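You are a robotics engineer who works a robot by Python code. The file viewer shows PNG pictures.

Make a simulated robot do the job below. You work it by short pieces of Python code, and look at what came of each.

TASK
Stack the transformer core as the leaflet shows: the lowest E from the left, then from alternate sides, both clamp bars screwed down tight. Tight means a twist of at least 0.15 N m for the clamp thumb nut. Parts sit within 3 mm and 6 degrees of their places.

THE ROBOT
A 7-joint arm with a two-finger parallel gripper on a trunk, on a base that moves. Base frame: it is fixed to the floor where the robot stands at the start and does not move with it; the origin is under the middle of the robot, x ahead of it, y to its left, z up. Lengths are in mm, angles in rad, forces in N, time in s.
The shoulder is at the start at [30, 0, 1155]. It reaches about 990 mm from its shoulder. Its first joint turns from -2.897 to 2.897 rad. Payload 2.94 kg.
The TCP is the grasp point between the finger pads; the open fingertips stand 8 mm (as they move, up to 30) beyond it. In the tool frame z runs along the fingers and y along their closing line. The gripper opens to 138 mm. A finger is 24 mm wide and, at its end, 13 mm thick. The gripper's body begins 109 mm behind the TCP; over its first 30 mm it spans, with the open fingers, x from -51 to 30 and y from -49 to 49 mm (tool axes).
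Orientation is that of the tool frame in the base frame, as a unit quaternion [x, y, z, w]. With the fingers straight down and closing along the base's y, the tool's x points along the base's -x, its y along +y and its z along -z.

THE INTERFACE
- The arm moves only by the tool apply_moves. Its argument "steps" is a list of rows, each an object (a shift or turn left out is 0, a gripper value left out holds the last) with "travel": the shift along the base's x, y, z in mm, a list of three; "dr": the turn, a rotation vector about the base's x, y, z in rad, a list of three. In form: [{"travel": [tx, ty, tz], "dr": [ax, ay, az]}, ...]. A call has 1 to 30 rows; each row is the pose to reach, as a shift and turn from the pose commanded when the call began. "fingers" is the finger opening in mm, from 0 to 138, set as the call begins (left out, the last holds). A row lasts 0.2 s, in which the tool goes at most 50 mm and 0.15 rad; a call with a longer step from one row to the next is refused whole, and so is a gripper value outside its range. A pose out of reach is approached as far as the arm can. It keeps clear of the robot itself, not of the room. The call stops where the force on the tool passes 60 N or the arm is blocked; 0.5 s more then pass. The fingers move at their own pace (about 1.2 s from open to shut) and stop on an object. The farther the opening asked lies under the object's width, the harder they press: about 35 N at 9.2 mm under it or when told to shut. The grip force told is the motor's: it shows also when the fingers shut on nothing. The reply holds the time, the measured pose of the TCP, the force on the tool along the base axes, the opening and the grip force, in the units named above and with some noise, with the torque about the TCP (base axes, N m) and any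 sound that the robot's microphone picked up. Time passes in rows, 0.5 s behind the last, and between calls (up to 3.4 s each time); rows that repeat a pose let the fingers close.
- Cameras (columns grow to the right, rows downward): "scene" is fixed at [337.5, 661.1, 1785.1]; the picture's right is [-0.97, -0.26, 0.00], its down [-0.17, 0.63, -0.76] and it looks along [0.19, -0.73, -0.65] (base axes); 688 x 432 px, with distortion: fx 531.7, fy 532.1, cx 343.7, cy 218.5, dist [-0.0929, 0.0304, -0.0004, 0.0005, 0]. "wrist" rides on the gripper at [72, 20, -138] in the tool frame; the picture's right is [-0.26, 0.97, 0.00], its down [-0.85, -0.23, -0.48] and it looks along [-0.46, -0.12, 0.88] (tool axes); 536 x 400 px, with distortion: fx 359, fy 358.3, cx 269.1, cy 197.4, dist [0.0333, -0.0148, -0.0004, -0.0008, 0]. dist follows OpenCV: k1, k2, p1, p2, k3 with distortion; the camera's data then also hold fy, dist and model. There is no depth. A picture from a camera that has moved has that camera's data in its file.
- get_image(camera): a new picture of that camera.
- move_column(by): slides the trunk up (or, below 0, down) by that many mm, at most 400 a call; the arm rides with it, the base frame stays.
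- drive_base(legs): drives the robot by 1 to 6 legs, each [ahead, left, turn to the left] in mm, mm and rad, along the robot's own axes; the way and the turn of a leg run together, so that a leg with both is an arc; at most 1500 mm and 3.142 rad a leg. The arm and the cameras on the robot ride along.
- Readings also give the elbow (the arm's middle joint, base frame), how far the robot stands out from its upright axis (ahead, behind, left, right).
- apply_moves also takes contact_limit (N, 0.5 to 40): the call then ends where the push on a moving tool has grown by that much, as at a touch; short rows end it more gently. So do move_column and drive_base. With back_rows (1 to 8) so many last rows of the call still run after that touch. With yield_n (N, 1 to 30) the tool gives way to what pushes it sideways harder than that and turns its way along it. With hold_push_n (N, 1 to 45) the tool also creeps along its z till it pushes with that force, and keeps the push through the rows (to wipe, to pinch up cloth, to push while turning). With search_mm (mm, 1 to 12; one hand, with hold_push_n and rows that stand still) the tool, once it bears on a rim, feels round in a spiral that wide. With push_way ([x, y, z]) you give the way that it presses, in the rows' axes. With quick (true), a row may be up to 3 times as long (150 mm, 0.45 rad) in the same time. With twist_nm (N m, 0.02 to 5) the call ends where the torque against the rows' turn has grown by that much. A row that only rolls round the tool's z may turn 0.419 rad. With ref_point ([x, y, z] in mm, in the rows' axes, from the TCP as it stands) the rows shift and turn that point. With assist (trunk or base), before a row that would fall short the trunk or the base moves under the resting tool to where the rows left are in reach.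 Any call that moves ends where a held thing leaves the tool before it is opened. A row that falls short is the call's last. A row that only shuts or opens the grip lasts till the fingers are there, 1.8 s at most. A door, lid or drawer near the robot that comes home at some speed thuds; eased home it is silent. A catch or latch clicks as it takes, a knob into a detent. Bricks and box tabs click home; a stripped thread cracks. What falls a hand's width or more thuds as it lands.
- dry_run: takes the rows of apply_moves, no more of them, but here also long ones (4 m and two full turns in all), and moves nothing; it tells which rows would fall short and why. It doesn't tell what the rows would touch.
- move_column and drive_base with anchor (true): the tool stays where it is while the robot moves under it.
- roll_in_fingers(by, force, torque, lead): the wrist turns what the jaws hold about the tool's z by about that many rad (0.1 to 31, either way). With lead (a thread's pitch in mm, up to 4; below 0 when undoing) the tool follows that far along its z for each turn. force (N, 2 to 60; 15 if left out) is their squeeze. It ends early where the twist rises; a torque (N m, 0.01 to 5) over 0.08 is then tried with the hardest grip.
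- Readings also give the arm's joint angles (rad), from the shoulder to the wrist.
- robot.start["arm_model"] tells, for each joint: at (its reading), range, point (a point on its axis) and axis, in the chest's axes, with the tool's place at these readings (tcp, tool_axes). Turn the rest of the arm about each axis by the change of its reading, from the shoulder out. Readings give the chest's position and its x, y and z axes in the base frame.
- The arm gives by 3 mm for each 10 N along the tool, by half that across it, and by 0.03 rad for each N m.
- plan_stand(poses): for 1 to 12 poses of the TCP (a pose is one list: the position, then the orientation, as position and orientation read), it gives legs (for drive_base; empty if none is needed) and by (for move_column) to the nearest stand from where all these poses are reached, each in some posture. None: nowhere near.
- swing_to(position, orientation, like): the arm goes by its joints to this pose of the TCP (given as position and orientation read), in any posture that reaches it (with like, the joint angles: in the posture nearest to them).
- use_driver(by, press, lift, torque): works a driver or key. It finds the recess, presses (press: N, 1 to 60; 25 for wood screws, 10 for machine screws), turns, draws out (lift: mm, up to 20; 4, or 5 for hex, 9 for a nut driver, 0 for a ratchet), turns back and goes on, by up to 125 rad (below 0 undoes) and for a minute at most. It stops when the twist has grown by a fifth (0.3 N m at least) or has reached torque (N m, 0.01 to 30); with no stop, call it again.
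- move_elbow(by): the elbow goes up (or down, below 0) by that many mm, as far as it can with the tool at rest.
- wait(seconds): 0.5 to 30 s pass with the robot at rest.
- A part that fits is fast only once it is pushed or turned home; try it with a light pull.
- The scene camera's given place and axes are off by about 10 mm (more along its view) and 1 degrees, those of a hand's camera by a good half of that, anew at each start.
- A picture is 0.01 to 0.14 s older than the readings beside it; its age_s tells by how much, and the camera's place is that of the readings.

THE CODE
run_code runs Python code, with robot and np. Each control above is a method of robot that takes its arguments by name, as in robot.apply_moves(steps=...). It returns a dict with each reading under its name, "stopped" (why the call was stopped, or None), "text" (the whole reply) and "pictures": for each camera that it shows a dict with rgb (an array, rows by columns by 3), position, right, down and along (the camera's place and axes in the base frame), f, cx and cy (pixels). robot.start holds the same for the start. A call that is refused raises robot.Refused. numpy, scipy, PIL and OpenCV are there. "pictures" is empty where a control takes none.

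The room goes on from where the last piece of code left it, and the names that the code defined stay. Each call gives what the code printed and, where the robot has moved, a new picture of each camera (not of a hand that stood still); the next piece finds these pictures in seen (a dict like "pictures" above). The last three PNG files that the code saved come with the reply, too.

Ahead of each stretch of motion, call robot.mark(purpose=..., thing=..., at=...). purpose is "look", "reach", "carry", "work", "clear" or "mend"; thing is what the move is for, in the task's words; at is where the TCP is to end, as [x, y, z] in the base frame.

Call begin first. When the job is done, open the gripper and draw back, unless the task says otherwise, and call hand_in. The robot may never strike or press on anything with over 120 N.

Request:
begin()

```text
The code runs in /workdir/runs/start0.
clock: 0.0
position: [286.6, -288.4, 1170.0]
orientation: [0.0, 1.0, 0.0, 0.0]
wrist_force: [0.4, -0.7, -1.2]
torque: [0.01, -0.03, 0.01]
opening: 137.9
gripper_force: 0.1
joint angles: [-0.956, -0.485, -1.421, 1.852, -0.487, 1.391, -0.353]
elbow: [-38.3, -153.7, 1475.1]
trunk travel left (down, up): [-375.0, 79.0]
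robot x, y, heading: [-1.7, -3.1, 0.001]
stands out: [337.0, 283.0, 283.0, 382.0]
chest position: [-0.5, -0.4, 1154.0]
chest axes: [[1.0, 0.0, 0.0], [0.0, 1.0, 0.0], [0.0, 0.0, 1.0]]
at 0 s; pictures: scene, wrist
```

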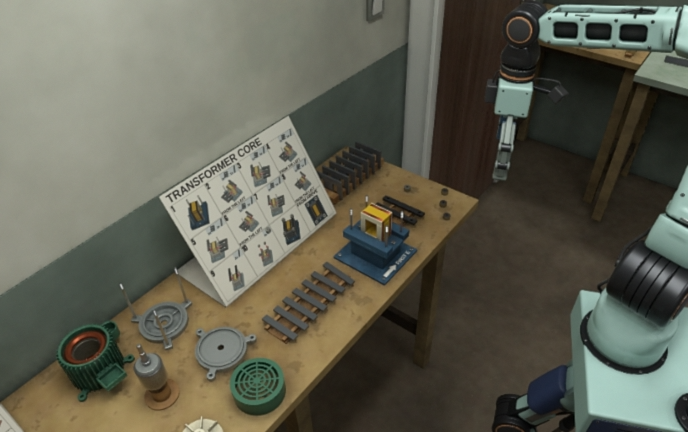

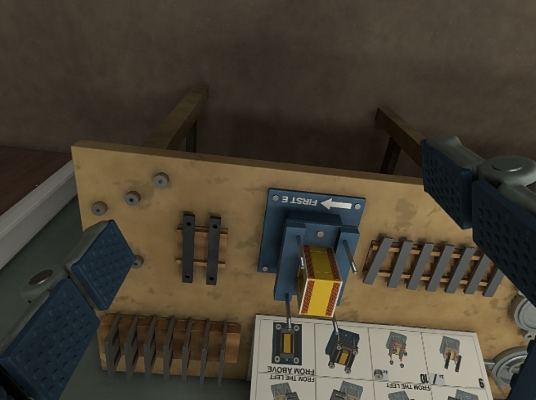

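```python
import cv2, json
from PIL import Image
print(robot.start.keys())
for k,v in robot.start.items():
    if k not in('pictures',): print(k,v)
P=robot.start['pictures']
for c in P:
    print(c,{k:v for k,v in P[c].items() if k!='rgb'})
s=P['scene']['rgb']; w=P['wrist']['rgb']
Image.fromarray(s).save('s0.png');Image.fromarray(w).save('w0.png')
Image.fromarray(s[100:320,140:360]).resize((1320,1320),Image.LANCZOS).save('a.png')
Image.fromarray(s[130:360,250:490]).resize((1440,1380),Image.LANCZOS).save('b.png')
Image.fromarray(w[130:400,60:536]).rotate(180).resize((1666,945),Image.LANCZOS).save('c.png')
```

```text
dict_keys(['stopped', 'text', 'clock', 'position', 'orientation', 'wrist_force', 'torque', 'opening', 'gripper_force', 'joint angles', 'elbow', 'trunk travel left (down, up)', 'robot x, y, heading', 'stands out', 'chest position', 'chest axes', 'pictures', 'arm_model'])
stopped None
text clock: 0.0
position: [286.6, -288.4, 1170.0]
orientation: [0.0, 1.0, 0.0, 0.0]
wrist_force: [0.4, -0.7, -1.2]
torque: [0.01, -0.03, 0.01]
opening: 137.9
gripper_force: 0.1
joint angles: [-0.956, -0.485, -1.421, 1.852, -0.487, 1.391, -0.353]
elbow: [-38.3, -153.7, 1475.1]
trunk travel left (down, up): [-375.0, 79.0]
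robot x, y, heading: [-1.7, -3.1, 0.001]
stands out: [337.0, 283.0, 283.0, 382.0]
chest position: [-0.5, -0.4, 1154.0]
chest axes: [[1.0, 0.0, 0.0], [0.0, 1.0, 0.0], [0.0, 0.0, 1.0]]
clock 0.0
position [286.6, -288.4, 1170.0]
orientation [0.0, 1.0, 0.0, 0.0]
wrist_force [0.4, -0.7, -1.2]
torque [0.01, -0.03, 0.01]
opening 137.9
gripper_force 0.1
joint angles [-0.956, -0.485, -1.421, 1.852, -0.487, 1.391, -0.353]
elbow [-38.3, -153.7, 1475.1]
trunk travel left (down, up) [-375.0, 79.0]
robot x, y, heading [-1.7, -3.1, 0.001]
stands out [337.0, 283.0, 283.0, 382.0]
chest position [-0.5, -0.4, 1154.0]
chest axes [[1.0, 0.0, 0.0], [0.0, 1.0, 0.0], [0.0, 0.0, 1.0]]
arm_model {'at': [-0.95574, -0.48468, -1.42157, 1.85127, -0.4873, 1.39138, -0.35256], 'range': [[-2.86234, 2.86234], [-1.46608, 2.05949], [-2.56563, 2.56563], [0.03491, 2.56563], [-2.86234, 2.86234], [-2.00713, 2.00713], [-3.00197, 3.00197]], 'point': [[30.0, 0.0, -140.0], [30.0, 0.0, 0.0], [1.0, -41.1, 95.6], [-36.5, -152.8, 320.9], [66.4, -207.8, 330.7], [286.2, -288.6, 288.2], [286.2, -288.6, 218.2]], 'axis': [[0.0, 0.0, -1.0], [-0.8168, 0.577, 0.0], [-0.2688, -0.3805, 0.8848], [0.3834, 0.8005, 0.4607], [0.9235, -0.3396, -0.1783], [0.3452, 0.9385, 0.0], [0.0001, 0.0, -1.0]], 'slides': [False, False, False, False, False, False, False], 'tcp': [286.2, -288.6, 16.2], 'tool_axes': [[-1.0, -0.0001, -0.0001], [-0.0001, 1.0, 0.0], [0.0001, 0.0, -1.0]]}
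scene {'position': array([ 337.5,  661.1, 1785.1]), 'right': array([-0.9667, -0.2558,  0.    ]), 'down': array([-0.1666,  0.6295, -0.7589]), 'along': array([ 0.1942, -0.7336, -0.6512]), 'f': 531.7, 'cx': 343.7, 'cy': 218.5, 'fy': 532.1, 'dist': array([-0.0929,  0.0304, -0.0004,  0.0005,  0.    ]), 'model': 'radial', 'age_s': 0.101}
wrist {'position': array([ 213.7, -268.8, 1309.4]), 'right': array([ 2.611e-01,  9.653e-01, -6.000e-04]), 'down': array([ 0.8488, -0.2293,  0.4765]), 'along': array([ 0.4598, -0.1249, -0.8792]), 'f': 359.0, 'cx': 269.1, 'cy': 197.4, 'fy': 358.3, 'dist': array([ 0.0333, -0.0148, -0.0004, -0.0008,  0.    ]), 'model': 'radial', 'age_s': 0.093}
at 0 s; pictures: a.png, b.png, c.png
```

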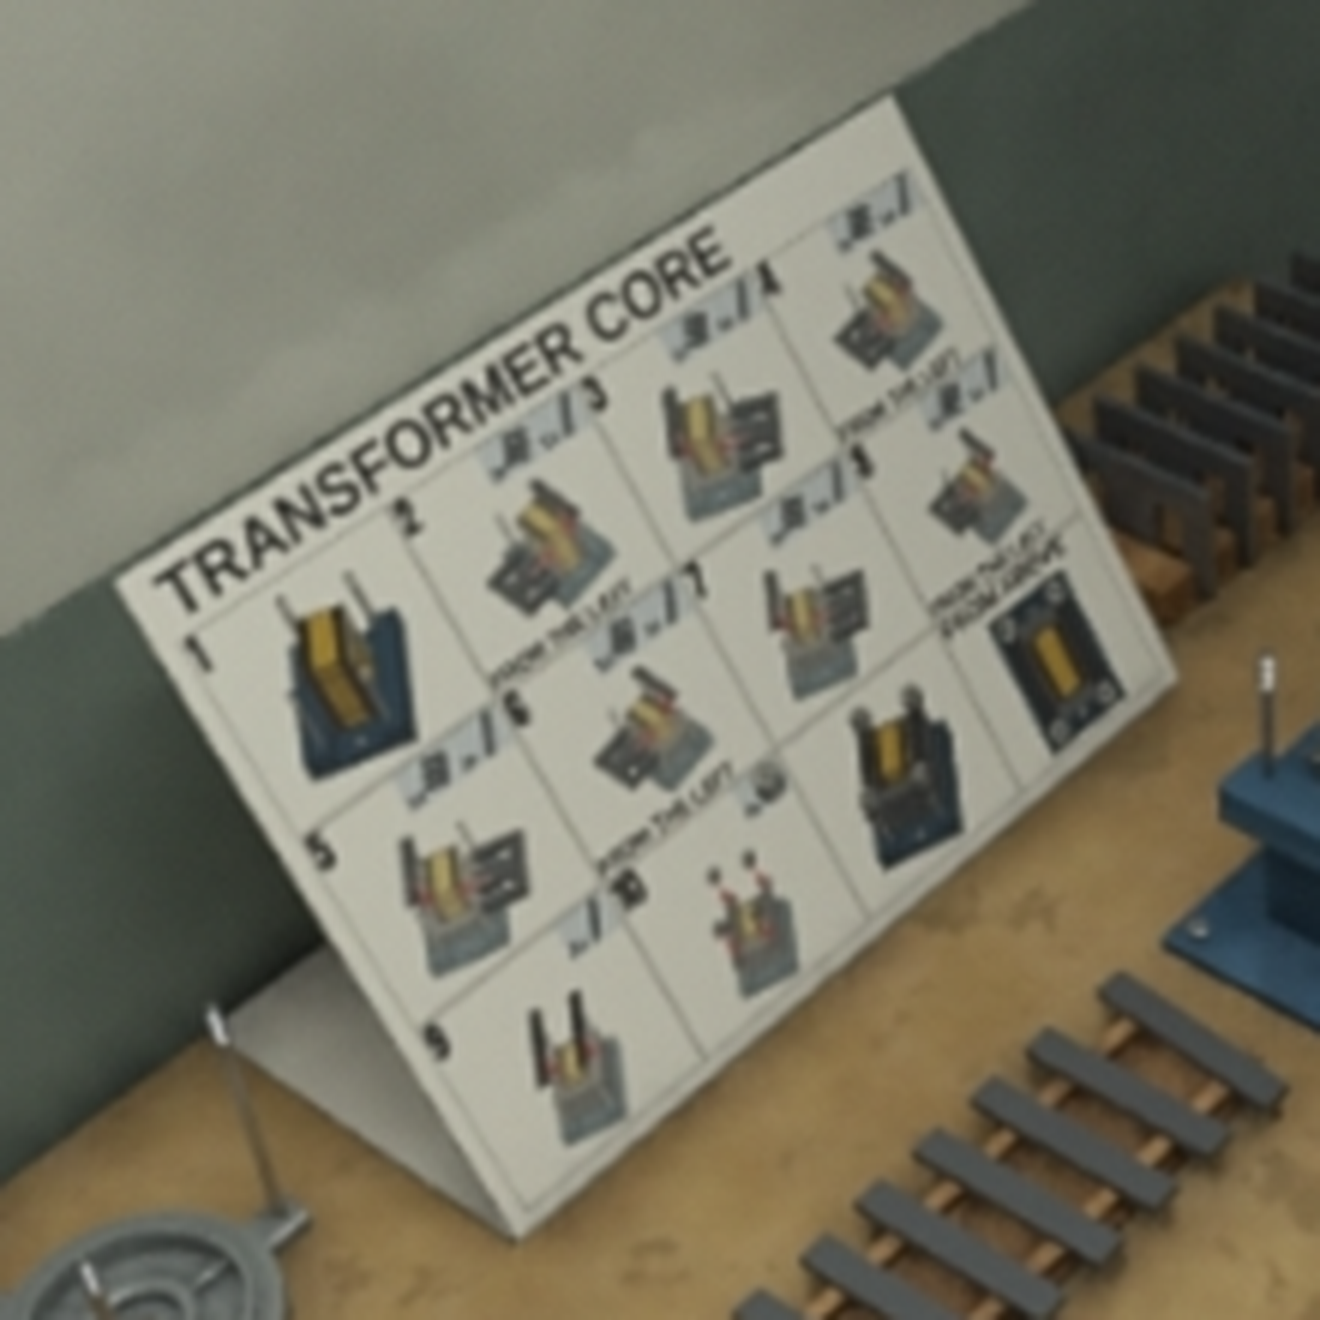

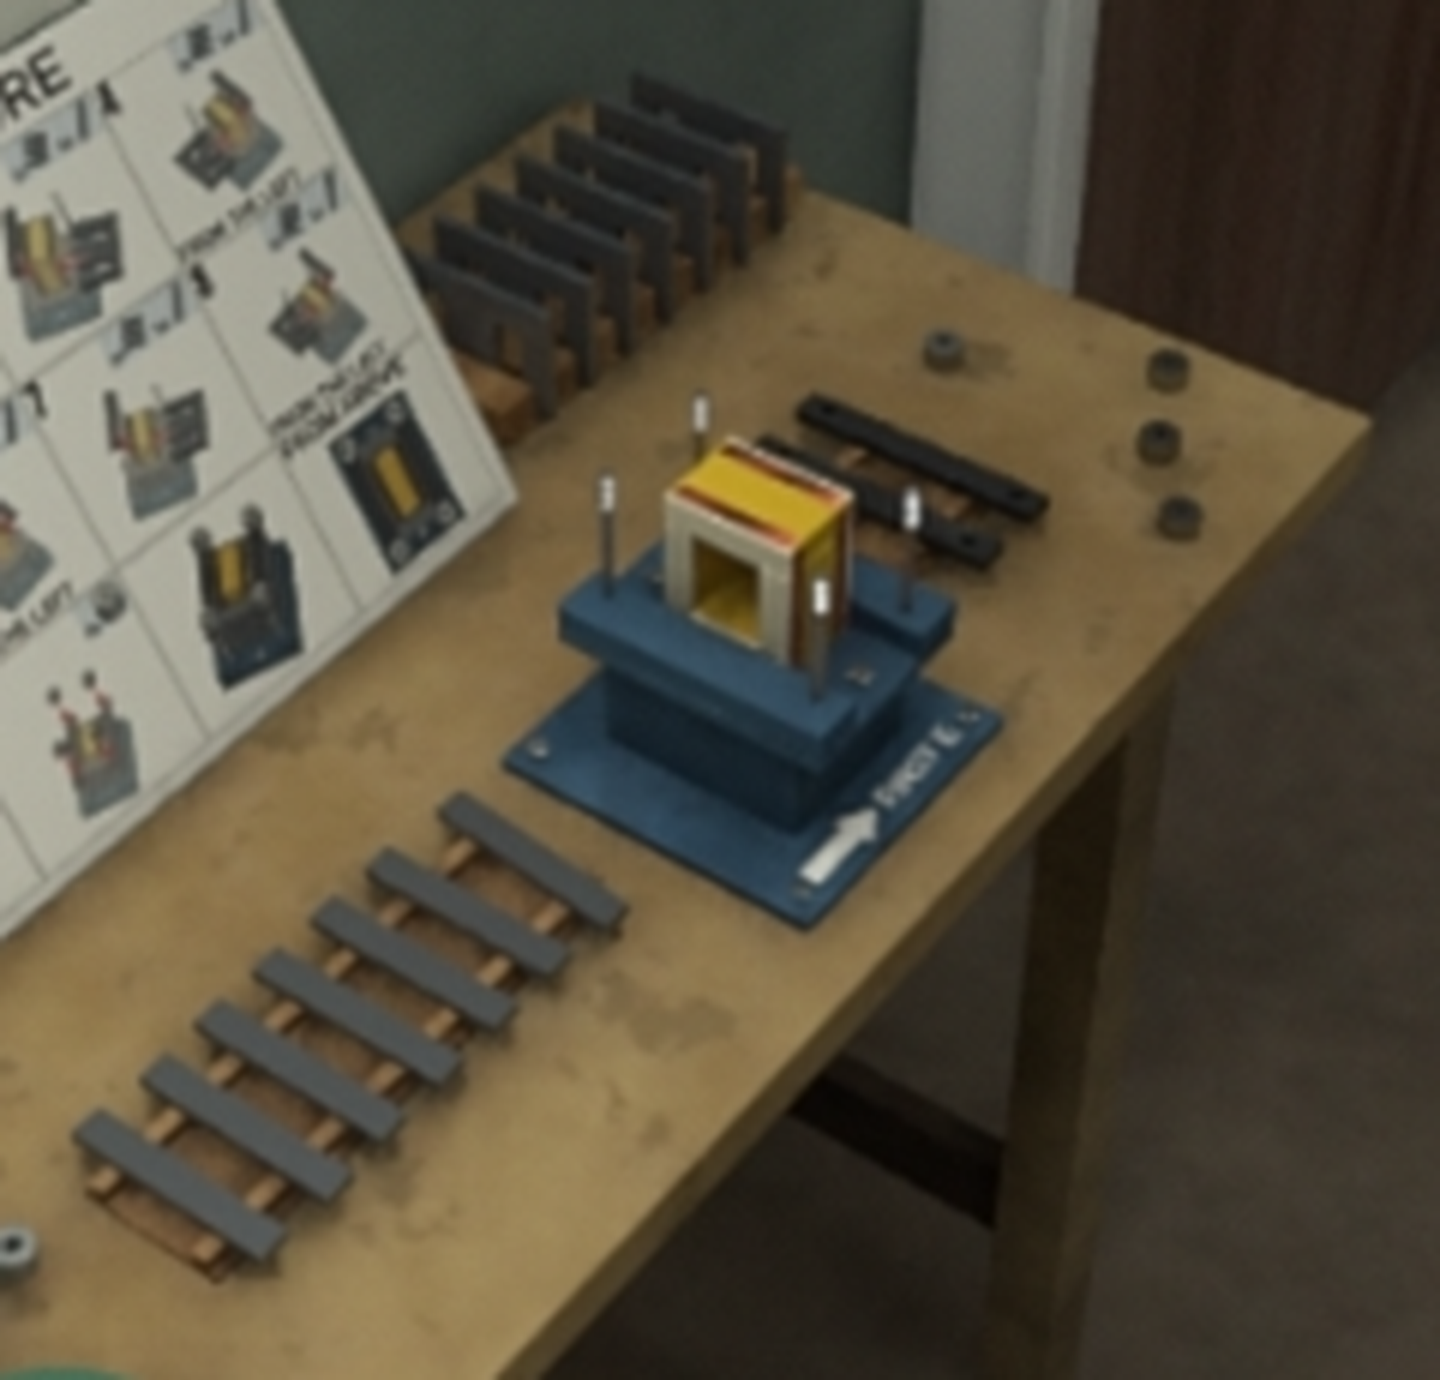

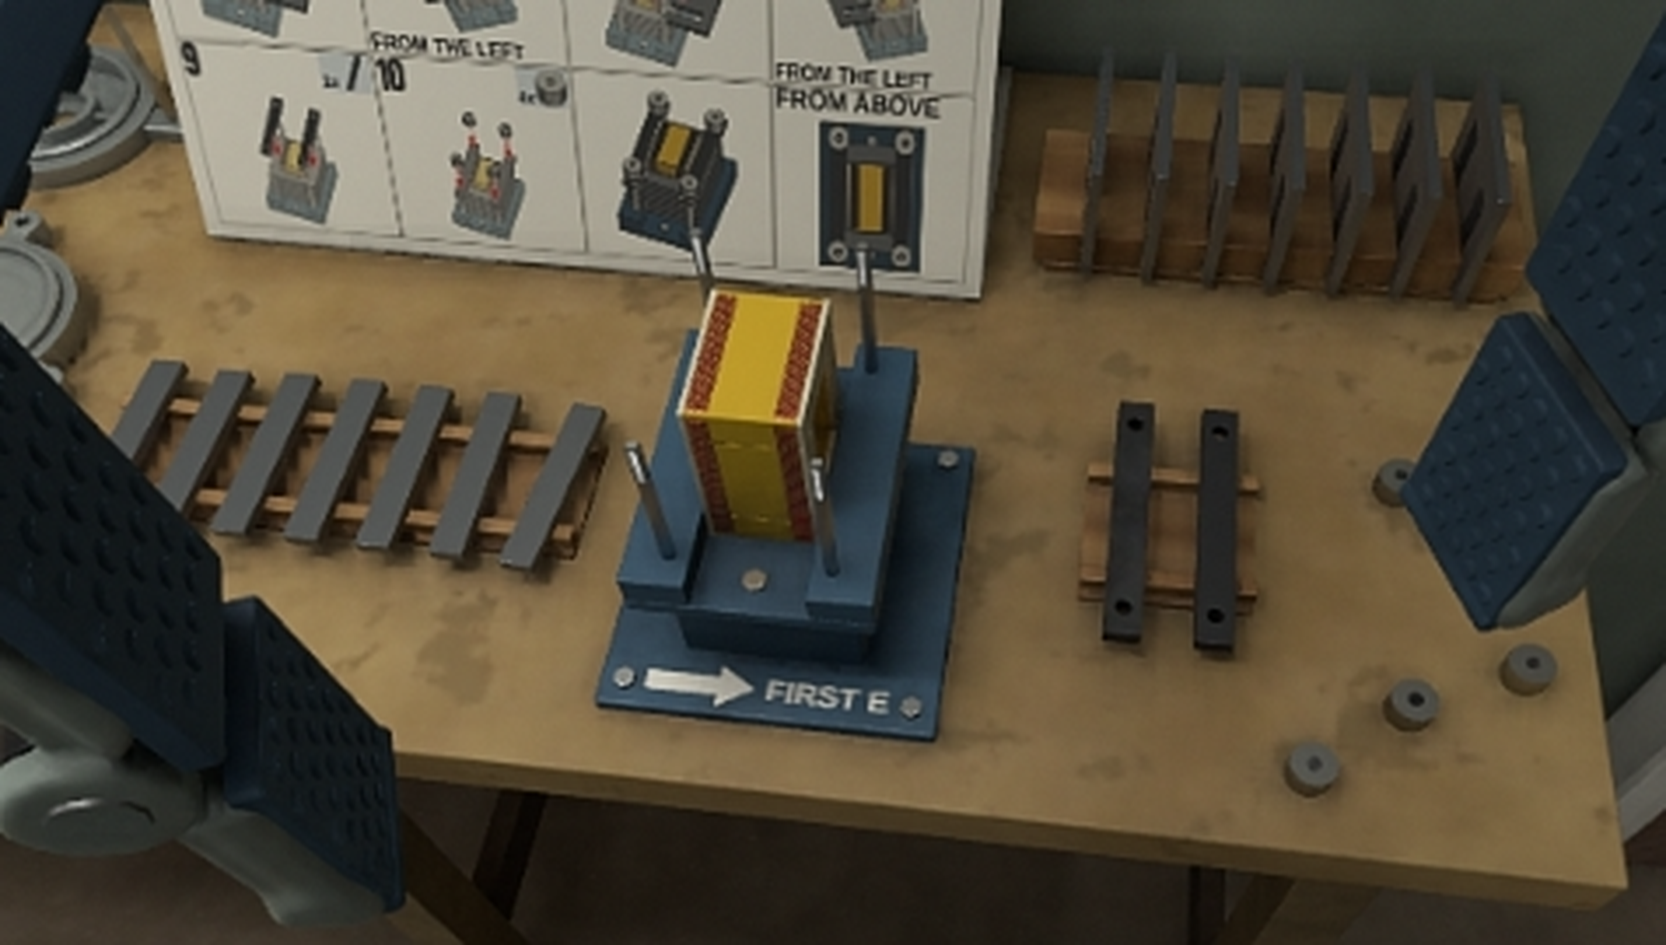

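```python
from scipy.spatial.transform import Rotation as Rot
from scipy.optimize import least_squares
def grab(cam,n=8):
    ims=[]
    for i in range(n):
        r=robot.get_image(camera=cam); p=r['pictures'][cam]; ims.append(p['rgb'].astype(np.float32))
    p=dict(p); p['rgb']=np.clip(np.mean(ims,0),0,255).round().astype(np.uint8); p['f32']=np.mean(ims,0)
    p['read']={k:v for k,v in r.items() if k not in('pictures','text')}
    return p
def Kd(p): return np.array([[p['f'],0,p['cx']],[0,p['fy'],p['cy']],[0,0,1.]]),np.array(p['dist'],float)
def Rc(p):
    M=np.array([p['right'],p['down'],p['along']],float); u,s,vt=np.linalg.svd(M); return u@vt
def ray(p,uv):
    K,d=Kd(p); n=cv2.undistortPoints(np.array(uv,float).reshape(-1,1,2),K,d).reshape(-1,2)
    v=np.c_[n,np.ones(len(n))]@Rc(p); v/=np.linalg.norm(v,axis=1)[:,None]; return v
def proj(p,X):
    K,d=Kd(p); X=np.array(X,float).reshape(-1,3); c=(X-p['position'])@Rc(p).T
    return cv2.projectPoints(c,np.zeros(3),np.zeros(3),K,d)[0].reshape(-1,2)
def onz(p,uv,z):
    v=ray(p,uv); t=(z-p['position'][2])/v[:,2]; return p['position']+v*t[:,None]
def tri(ps,uvs):
    A=np.zeros((3,3));b=np.zeros(3);L=[]
    for p,uv in zip(ps,uvs):
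        v=ray(p,uv)[0];M=np.eye(3)-np.outer(v,v);A+=M;b+=M@p['position'];L.append((M,p['position']))
    X=np.linalg.solve(A,b);return X,[np.linalg.norm(M@(X-o)) for M,o in L]
def crop(p,x0,y0,x1,y1,s,name,grid=10,gain=1.0,pts=None):
    im=p['rgb'] if isinstance(p,dict) else p
    c=cv2.resize(im[y0:y1,x0:x1],None,fx=s,fy=s,interpolation=cv2.INTER_CUBIC)
    c=np.clip(255*(c/255.)**(1/gain),0,255).astype(np.uint8).copy()
    if grid:
        for x in range((x0//grid+1)*grid,x1,grid):
            X=int((x-x0+.5)*s); cv2.line(c,(X,0),(X,8),(255,255,0),1); cv2.putText(c,str(x),(X-12,20),0,.4,(255,255,0),1)
        for y in range((y0//grid+1)*grid,y1,grid):
            Y=int((y-y0+.5)*s); cv2.line(c,(0,Y),(8,Y),(255,255,0),1); cv2.putText(c,str(y),(10,Y+4),0,.4,(255,255,0),1)
    if pts is not None:
        for u,v in pts: cv2.circle(c,(int((u-x0+.5)*s),int((v-y0+.5)*s)),3,(255,0,255),-1)
    Image.fromarray(c).save(name)
S0=grab('scene',12); W0=grab('wrist',12)
print(S0['read'].get('clock'))
src=np.float32([[140+115/6-.5,100+575/6-.5],[140+893/6-.5,100+95/6-.5],[140+1178/6-.5,100+680/6-.5],[140+518/6-.5,100+1242/6-.5]])
H=cv2.getPerspectiveTransform(src,np.float32([[20,20],[1420,20],[1420,1120],[20,1120]]))
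Image.fromarray(cv2.warpPerspective(S0['rgb'],H,(1440,1140),flags=cv2.INTER_LANCZOS4)).save('a.png')
crop(S0,310,130,470,300,8,'b.png',gain=1.3)
crop(W0,70,150,380,400,5,'c.png',gain=1.3)
```

```text
None
at 0 s; pictures: a.png, b.png, c.png
```

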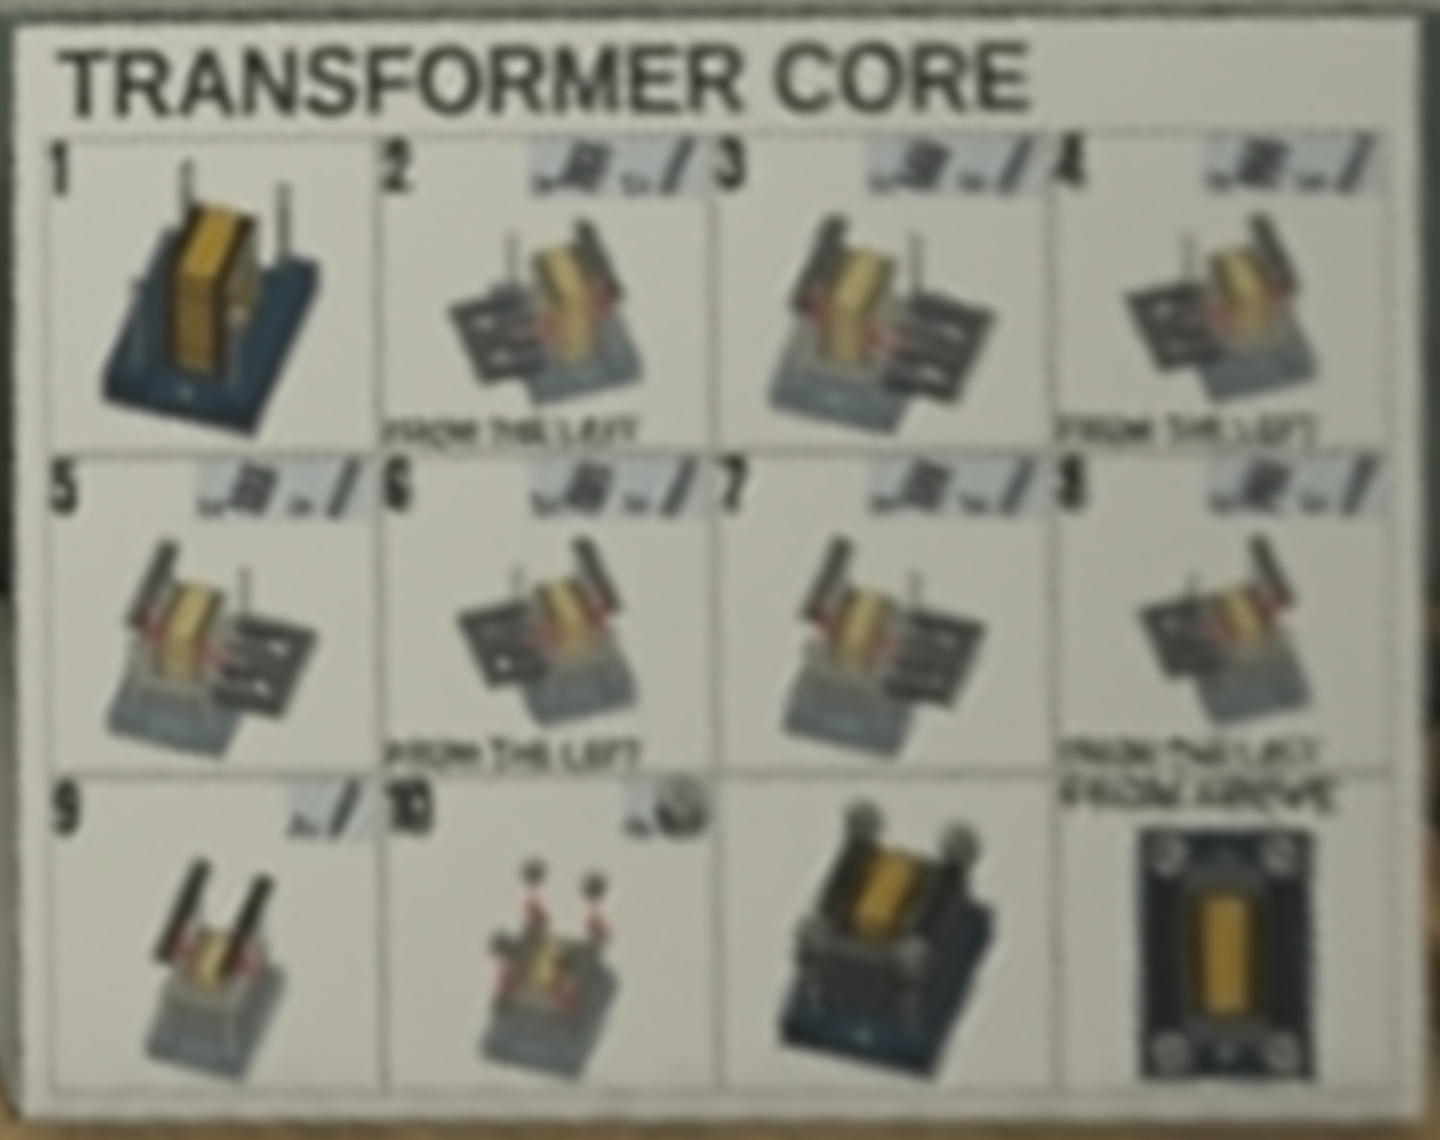

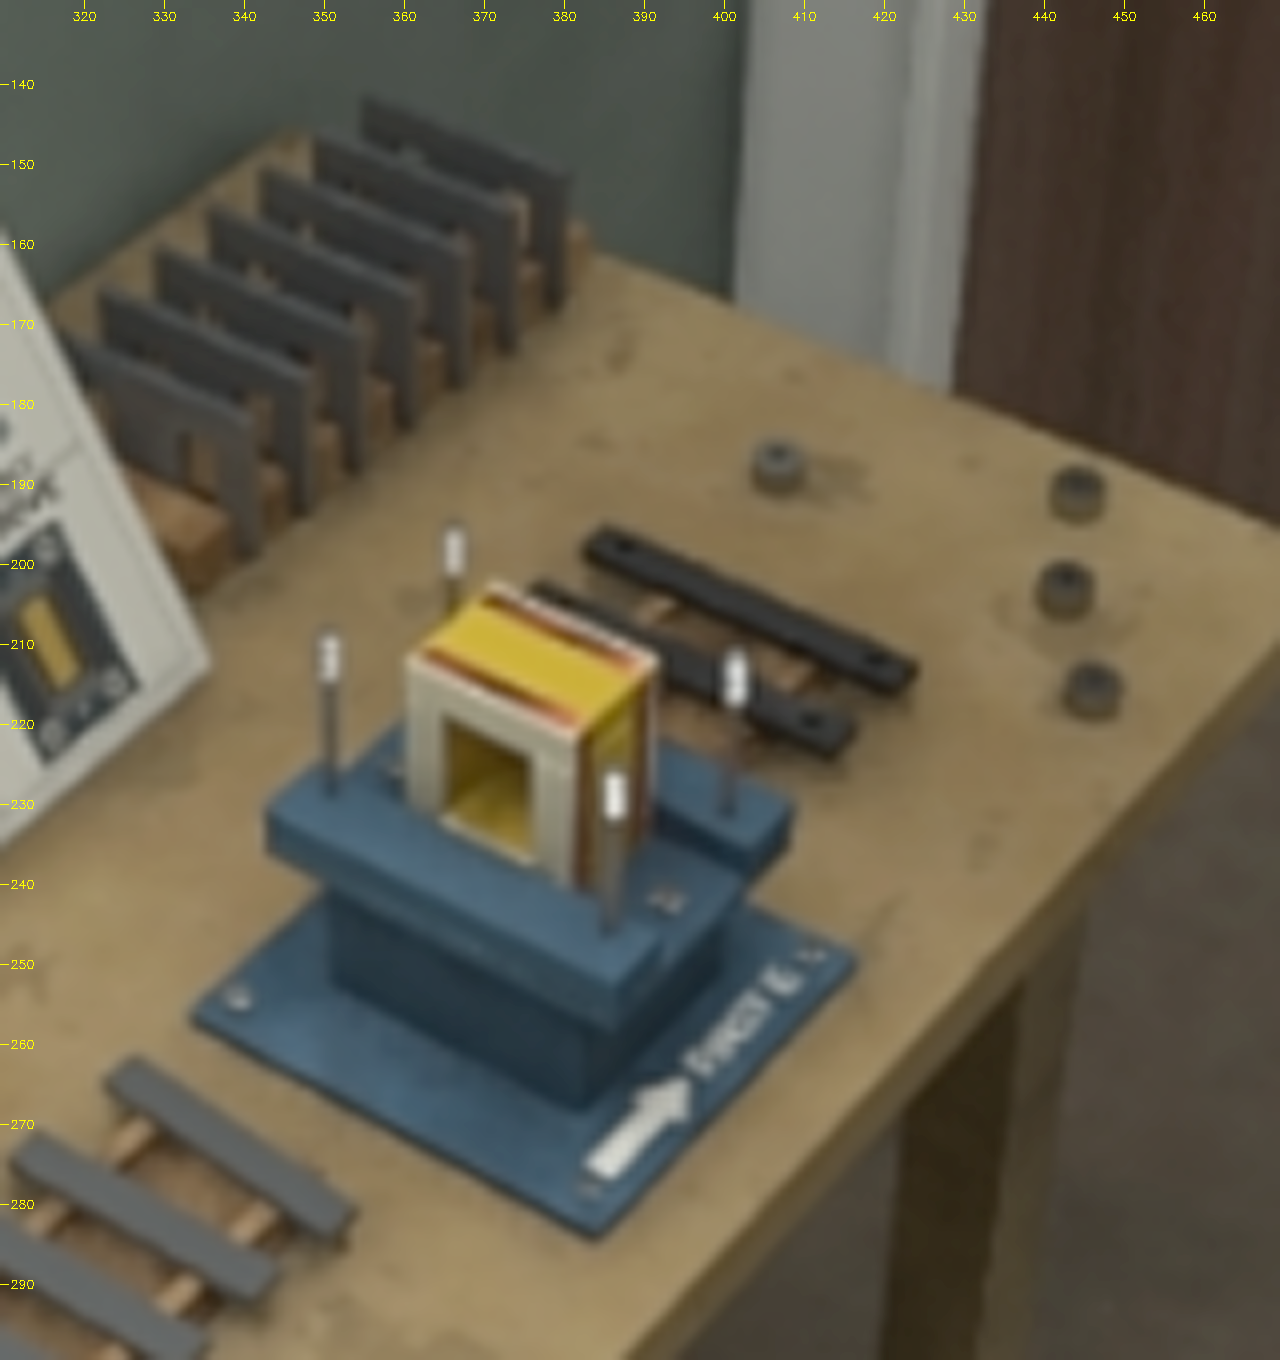

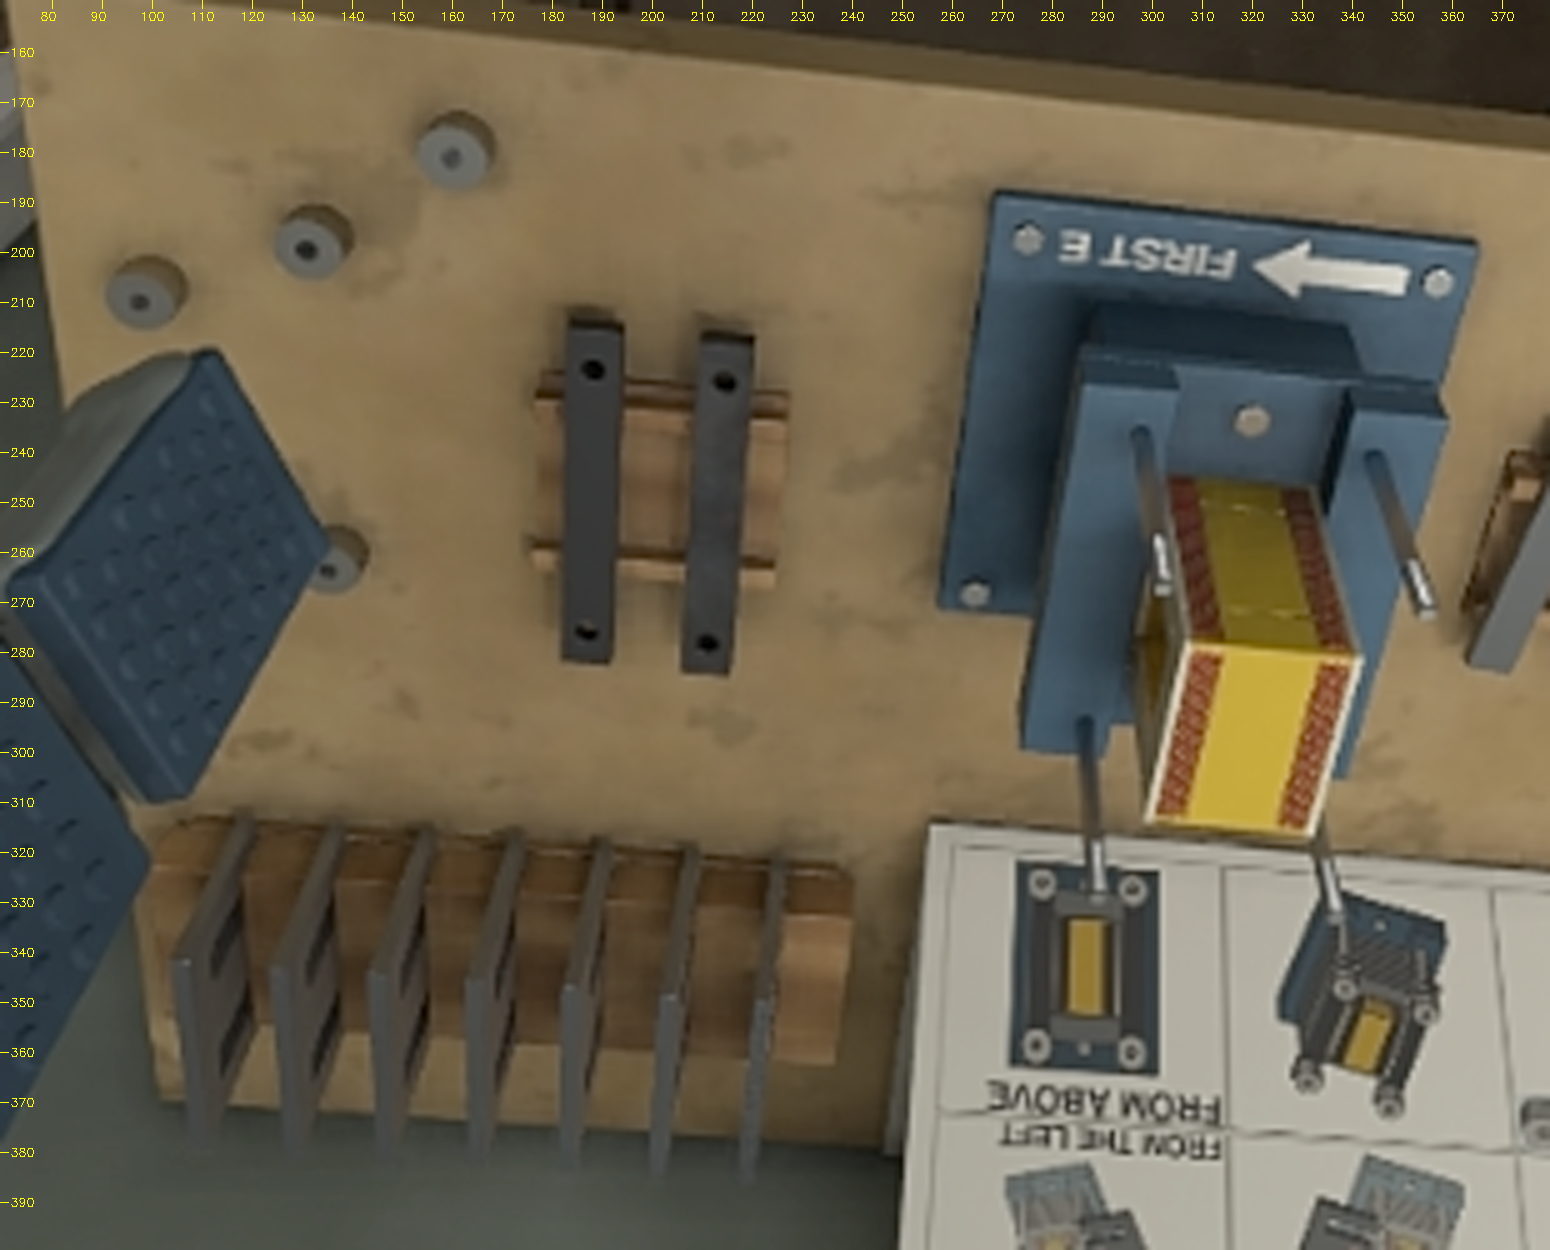

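```python
C={'studNR_top':((302,268),(401.5,211)),'studNL_top':((355.5,272),(386.3,226)),'studFR_top':((289.5,329),(366.2,195.5)),'studFL_top':((337,334),(350.7,209)),
'studNR_b':((297.8,236.3),(400.3,231)),'studNL_b':((344.5,241),(385.5,246)),
'nut1':((160,181),(446.2,214.5)),'nut2':((131,199.5),(442.8,201.8)),'nut3':((97.7,210),(444.2,190)),'nut4':((135.3,263.7),(406.8,186.5)),
'barRn':((188.3,223.5),(418.7,212)),'barLn':((214.5,226),(411,219.5)),'barRf':((187,275.8),(387.6,197.8)),
'plNR':((268.5,188),(416.5,249.5)),'plNL':((365,198),(384,283.5)),
'bobNR':((307,278),(391.5,212)),'bobNL':((342,281),(381.5,221)),'bobFR':((298.7,314),(371,202.3)),'bobFL':((332,316.5),(360.3,211.5)),
'screw':((320,233.7),(393,242)),
'E7n':((106,342),(380.5,151.5)),'E1n':((222.5,350),(341,181)),'E4n':((165.5,346),(361.5,166)),'E7f':((109.5,379),(355,141.5)),'E4f':((165,382),(336,155.5)),
'tablecorner':((71,144),(478,199.5))}
for k,(a,b) in C.items():
    X,e=tri([W0,S0],[a,b]);print(k,X.round(1),np.round(e,1))
crop(W0,340,210,536,330,7,'a.png',gain=1.3)
crop(S0,250,250,370,350,10,'b.png',gain=1.3)
```

```text
studNR_top [ 457.7 -295.8  999.7] [10.7 10.7]
studNL_top [ 482.6 -240.9  994.4] [10.8 10.8]
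studFR_top [ 547.8 -331.3  999.1] [8.7 8.7]
studFL_top [ 573.3 -277.6  995.7] [9.8 9.8]
studNR_b [ 457.7 -296.   937.7] [12. 12.]
studNL_b [ 483.  -241.4  932.4] [12.4 12.4]
nut1 [ 361.  -452.1  884.4] [14.5 14.5]
nut2 [ 374.6 -495.6  891.3] [13.8 13.8]
nut3 [ 375.6 -539.2  898.8] [13. 13.]
nut4 [ 476.5 -535.8  892.2] [10.7 10.7]
barRn [ 430.8 -438.7  889. ] [13.1 13.1]
barLn [ 446.  -407.   885.5] [13. 13.]
barRf [ 518.9 -474.2  890.2] [10.4 10.4]
plNR [ 418.5 -323.2  861.3] [14.4 14.4]
plNL [ 475.1 -196.1  852.8] [13.4 13.4]
bobNR [ 480.1 -294.6  992.3] [10. 10.]
bobNL [ 496.2 -257.7  991.1] [9.5 9.5]
bobFR [ 532.8 -316.2  992.9] [8.8 8.8]
bobFL [ 550.1 -279.   990.3] [8.6 8.6]
screw [ 470.1 -268.9  923.6] [12.6 12.6]
E7n [ 564.7 -602.8  947.2] [6.5 6.5]
E1n [ 642.9 -456.4  932.2] [6.3 6.3]
E4n [ 603.6 -530.6  939. ] [6.8 6.8]
E7f [ 648.8 -642.2  941.9] [5.5 5.5]
E4f [ 686.7 -567.2  935.2] [6.1 6.1]
tablecorner [ 284.8 -534.4  887. ] [15.5 15.5]
at 0 s; pictures: a.png, b.png
```

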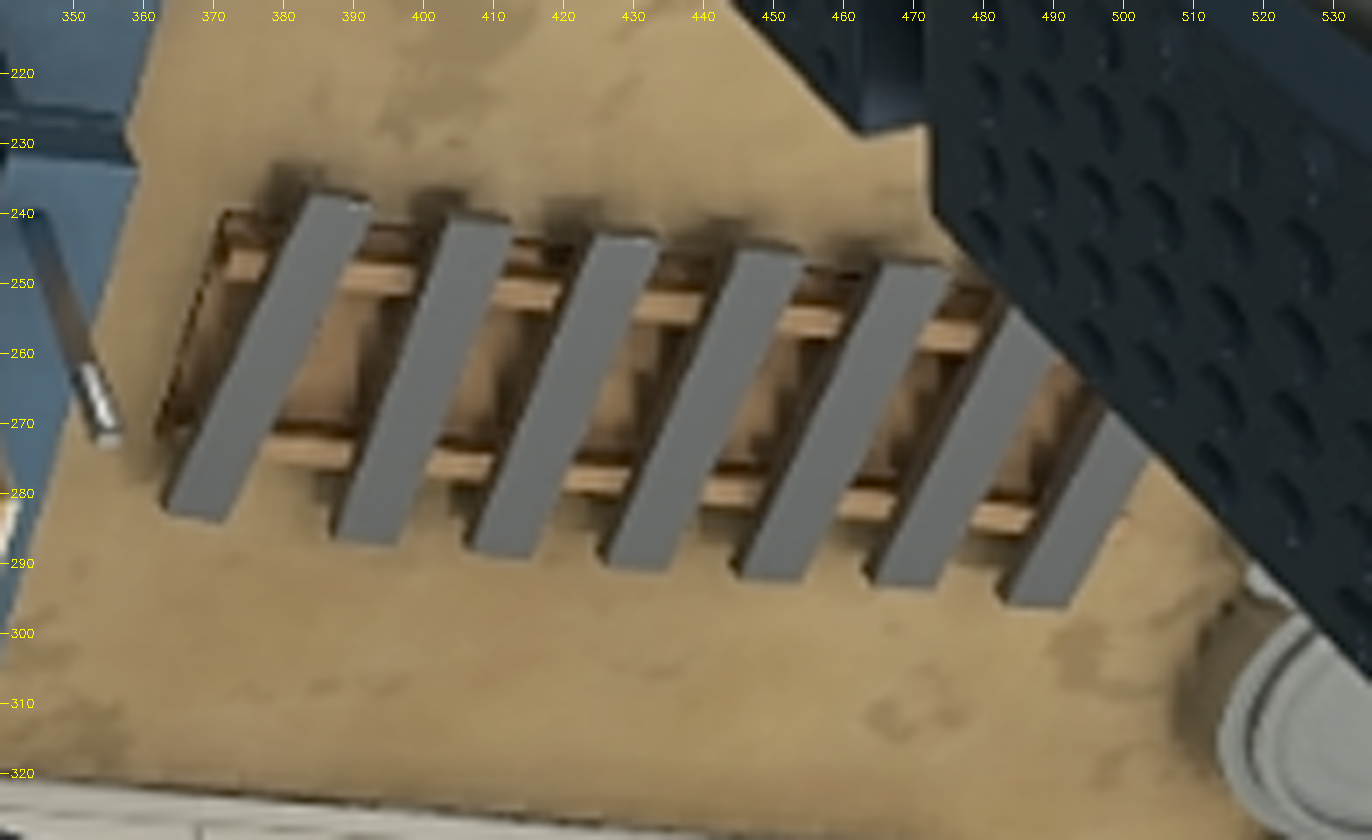

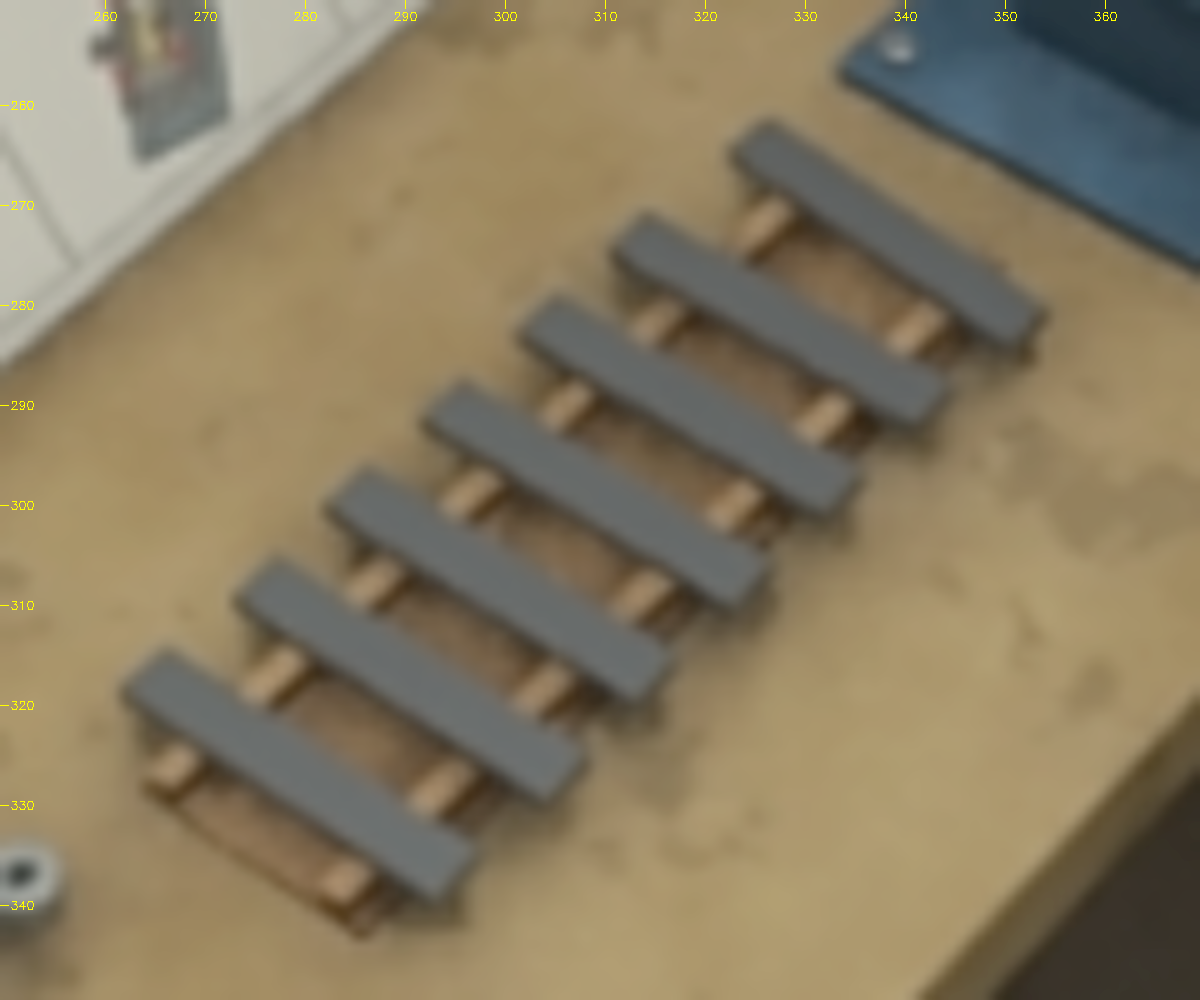

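```python
crop(S0,440,0,688,220,6,'a.png',gain=1.4)
crop(W0,0,0,536,400,3,'b.png',gain=1.5,grid=20)
crop(S0,0,100,500,432,3,'c.png',gain=1.3,grid=20)
for z in (860,870,880):
    print(z)
    for k in ['nut1','nut2','nut3','nut4','barRn','barLn','barRf','plNR','plNL','tablecorner']:
        print(k,onz(W0,C[k][0],z)[0].round(1),onz(S0,C[k][1],z)[0].round(1))
print(proj(S0,[286.6,-288.4,1170]))
```

```text
860
nut1 [ 384.4 -471.7  860. ] [ 349.6 -468.   860. ]
nut2 [ 400.9 -523.   860. ] [ 365.1 -520.5  860. ]
nut3 [ 404.4 -576.4  860. ] [ 367.5 -575.5  860. ]
nut4 [ 508.6 -566.8  860. ] [ 474.  -564.2  860. ]
barRn [ 460.1 -459.5  860. ] [ 423.4 -459.4  860. ]
barLn [ 474.3 -423.6  860. ] [ 438.6 -423.1  860. ]
barRf [ 553.1 -497.7  860. ] [ 517.2 -498.6  860. ]
plNR [ 434.  -329.5  860. ] [ 406.4 -312.5  860. ]
plNL [ 485.3 -201.2  860. ] [ 462.3 -179.4  860. ]
tablecorner [ 304.7 -561.5  860. ] [ 270.2 -556.4  860. ]
870
nut1 [ 380.6 -467.2  870. ] [ 349.5 -455.8  870. ]
nut2 [ 396.7 -517.3  870. ] [ 364.8 -507.8  870. ]
nut3 [ 400.1 -569.6  870. ] [ 367.2 -562.1  870. ]
nut4 [ 502.1 -560.2  870. ] [ 472.5 -550.9  870. ]
barRn [ 454.6 -455.3  870. ] [ 422.5 -447.3  870. ]
barLn [ 468.5 -420.2  870. ] [ 437.5 -411.4  870. ]
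barRf [ 545.6 -492.6  870. ] [ 515.3 -486.   870. ]
plNR [ 429.1 -328.2  870. ] [ 405.7 -302.   870. ]
plNL [ 479.2 -202.7  870. ] [ 460.9 -170.3  870. ]
tablecorner [ 302.6 -555.   870. ] [ 270.9 -543.3  870. ]
880
nut1 [ 376.8 -462.7  880. ] [ 349.4 -443.6  880. ]
nut2 [ 392.5 -511.7  880. ] [ 364.5 -495.   880. ]
nut3 [ 395.9 -562.7  880. ] [ 366.9 -548.8  880. ]
nut4 [ 495.5 -553.5  880. ] [ 471.  -537.7  880. ]
barRn [ 449.1 -451.   880. ] [ 421.6 -435.1  880. ]
barLn [ 462.7 -416.8  880. ] [ 436.4 -399.7  880. ]
barRf [ 538.  -487.5  880. ] [ 513.4 -473.5  880. ]
plNR [ 424.2 -326.8  880. ] [ 405.  -291.5  880. ]
plNL [ 473.2 -204.2  880. ] [ 459.6 -161.2  880. ]
tablecorner [ 300.6 -548.5  880. ] [ 271.6 -530.1  880. ]
[[485.54211943 158.98902714]]
at 0 s; pictures: a.png, b.png, c.png
```

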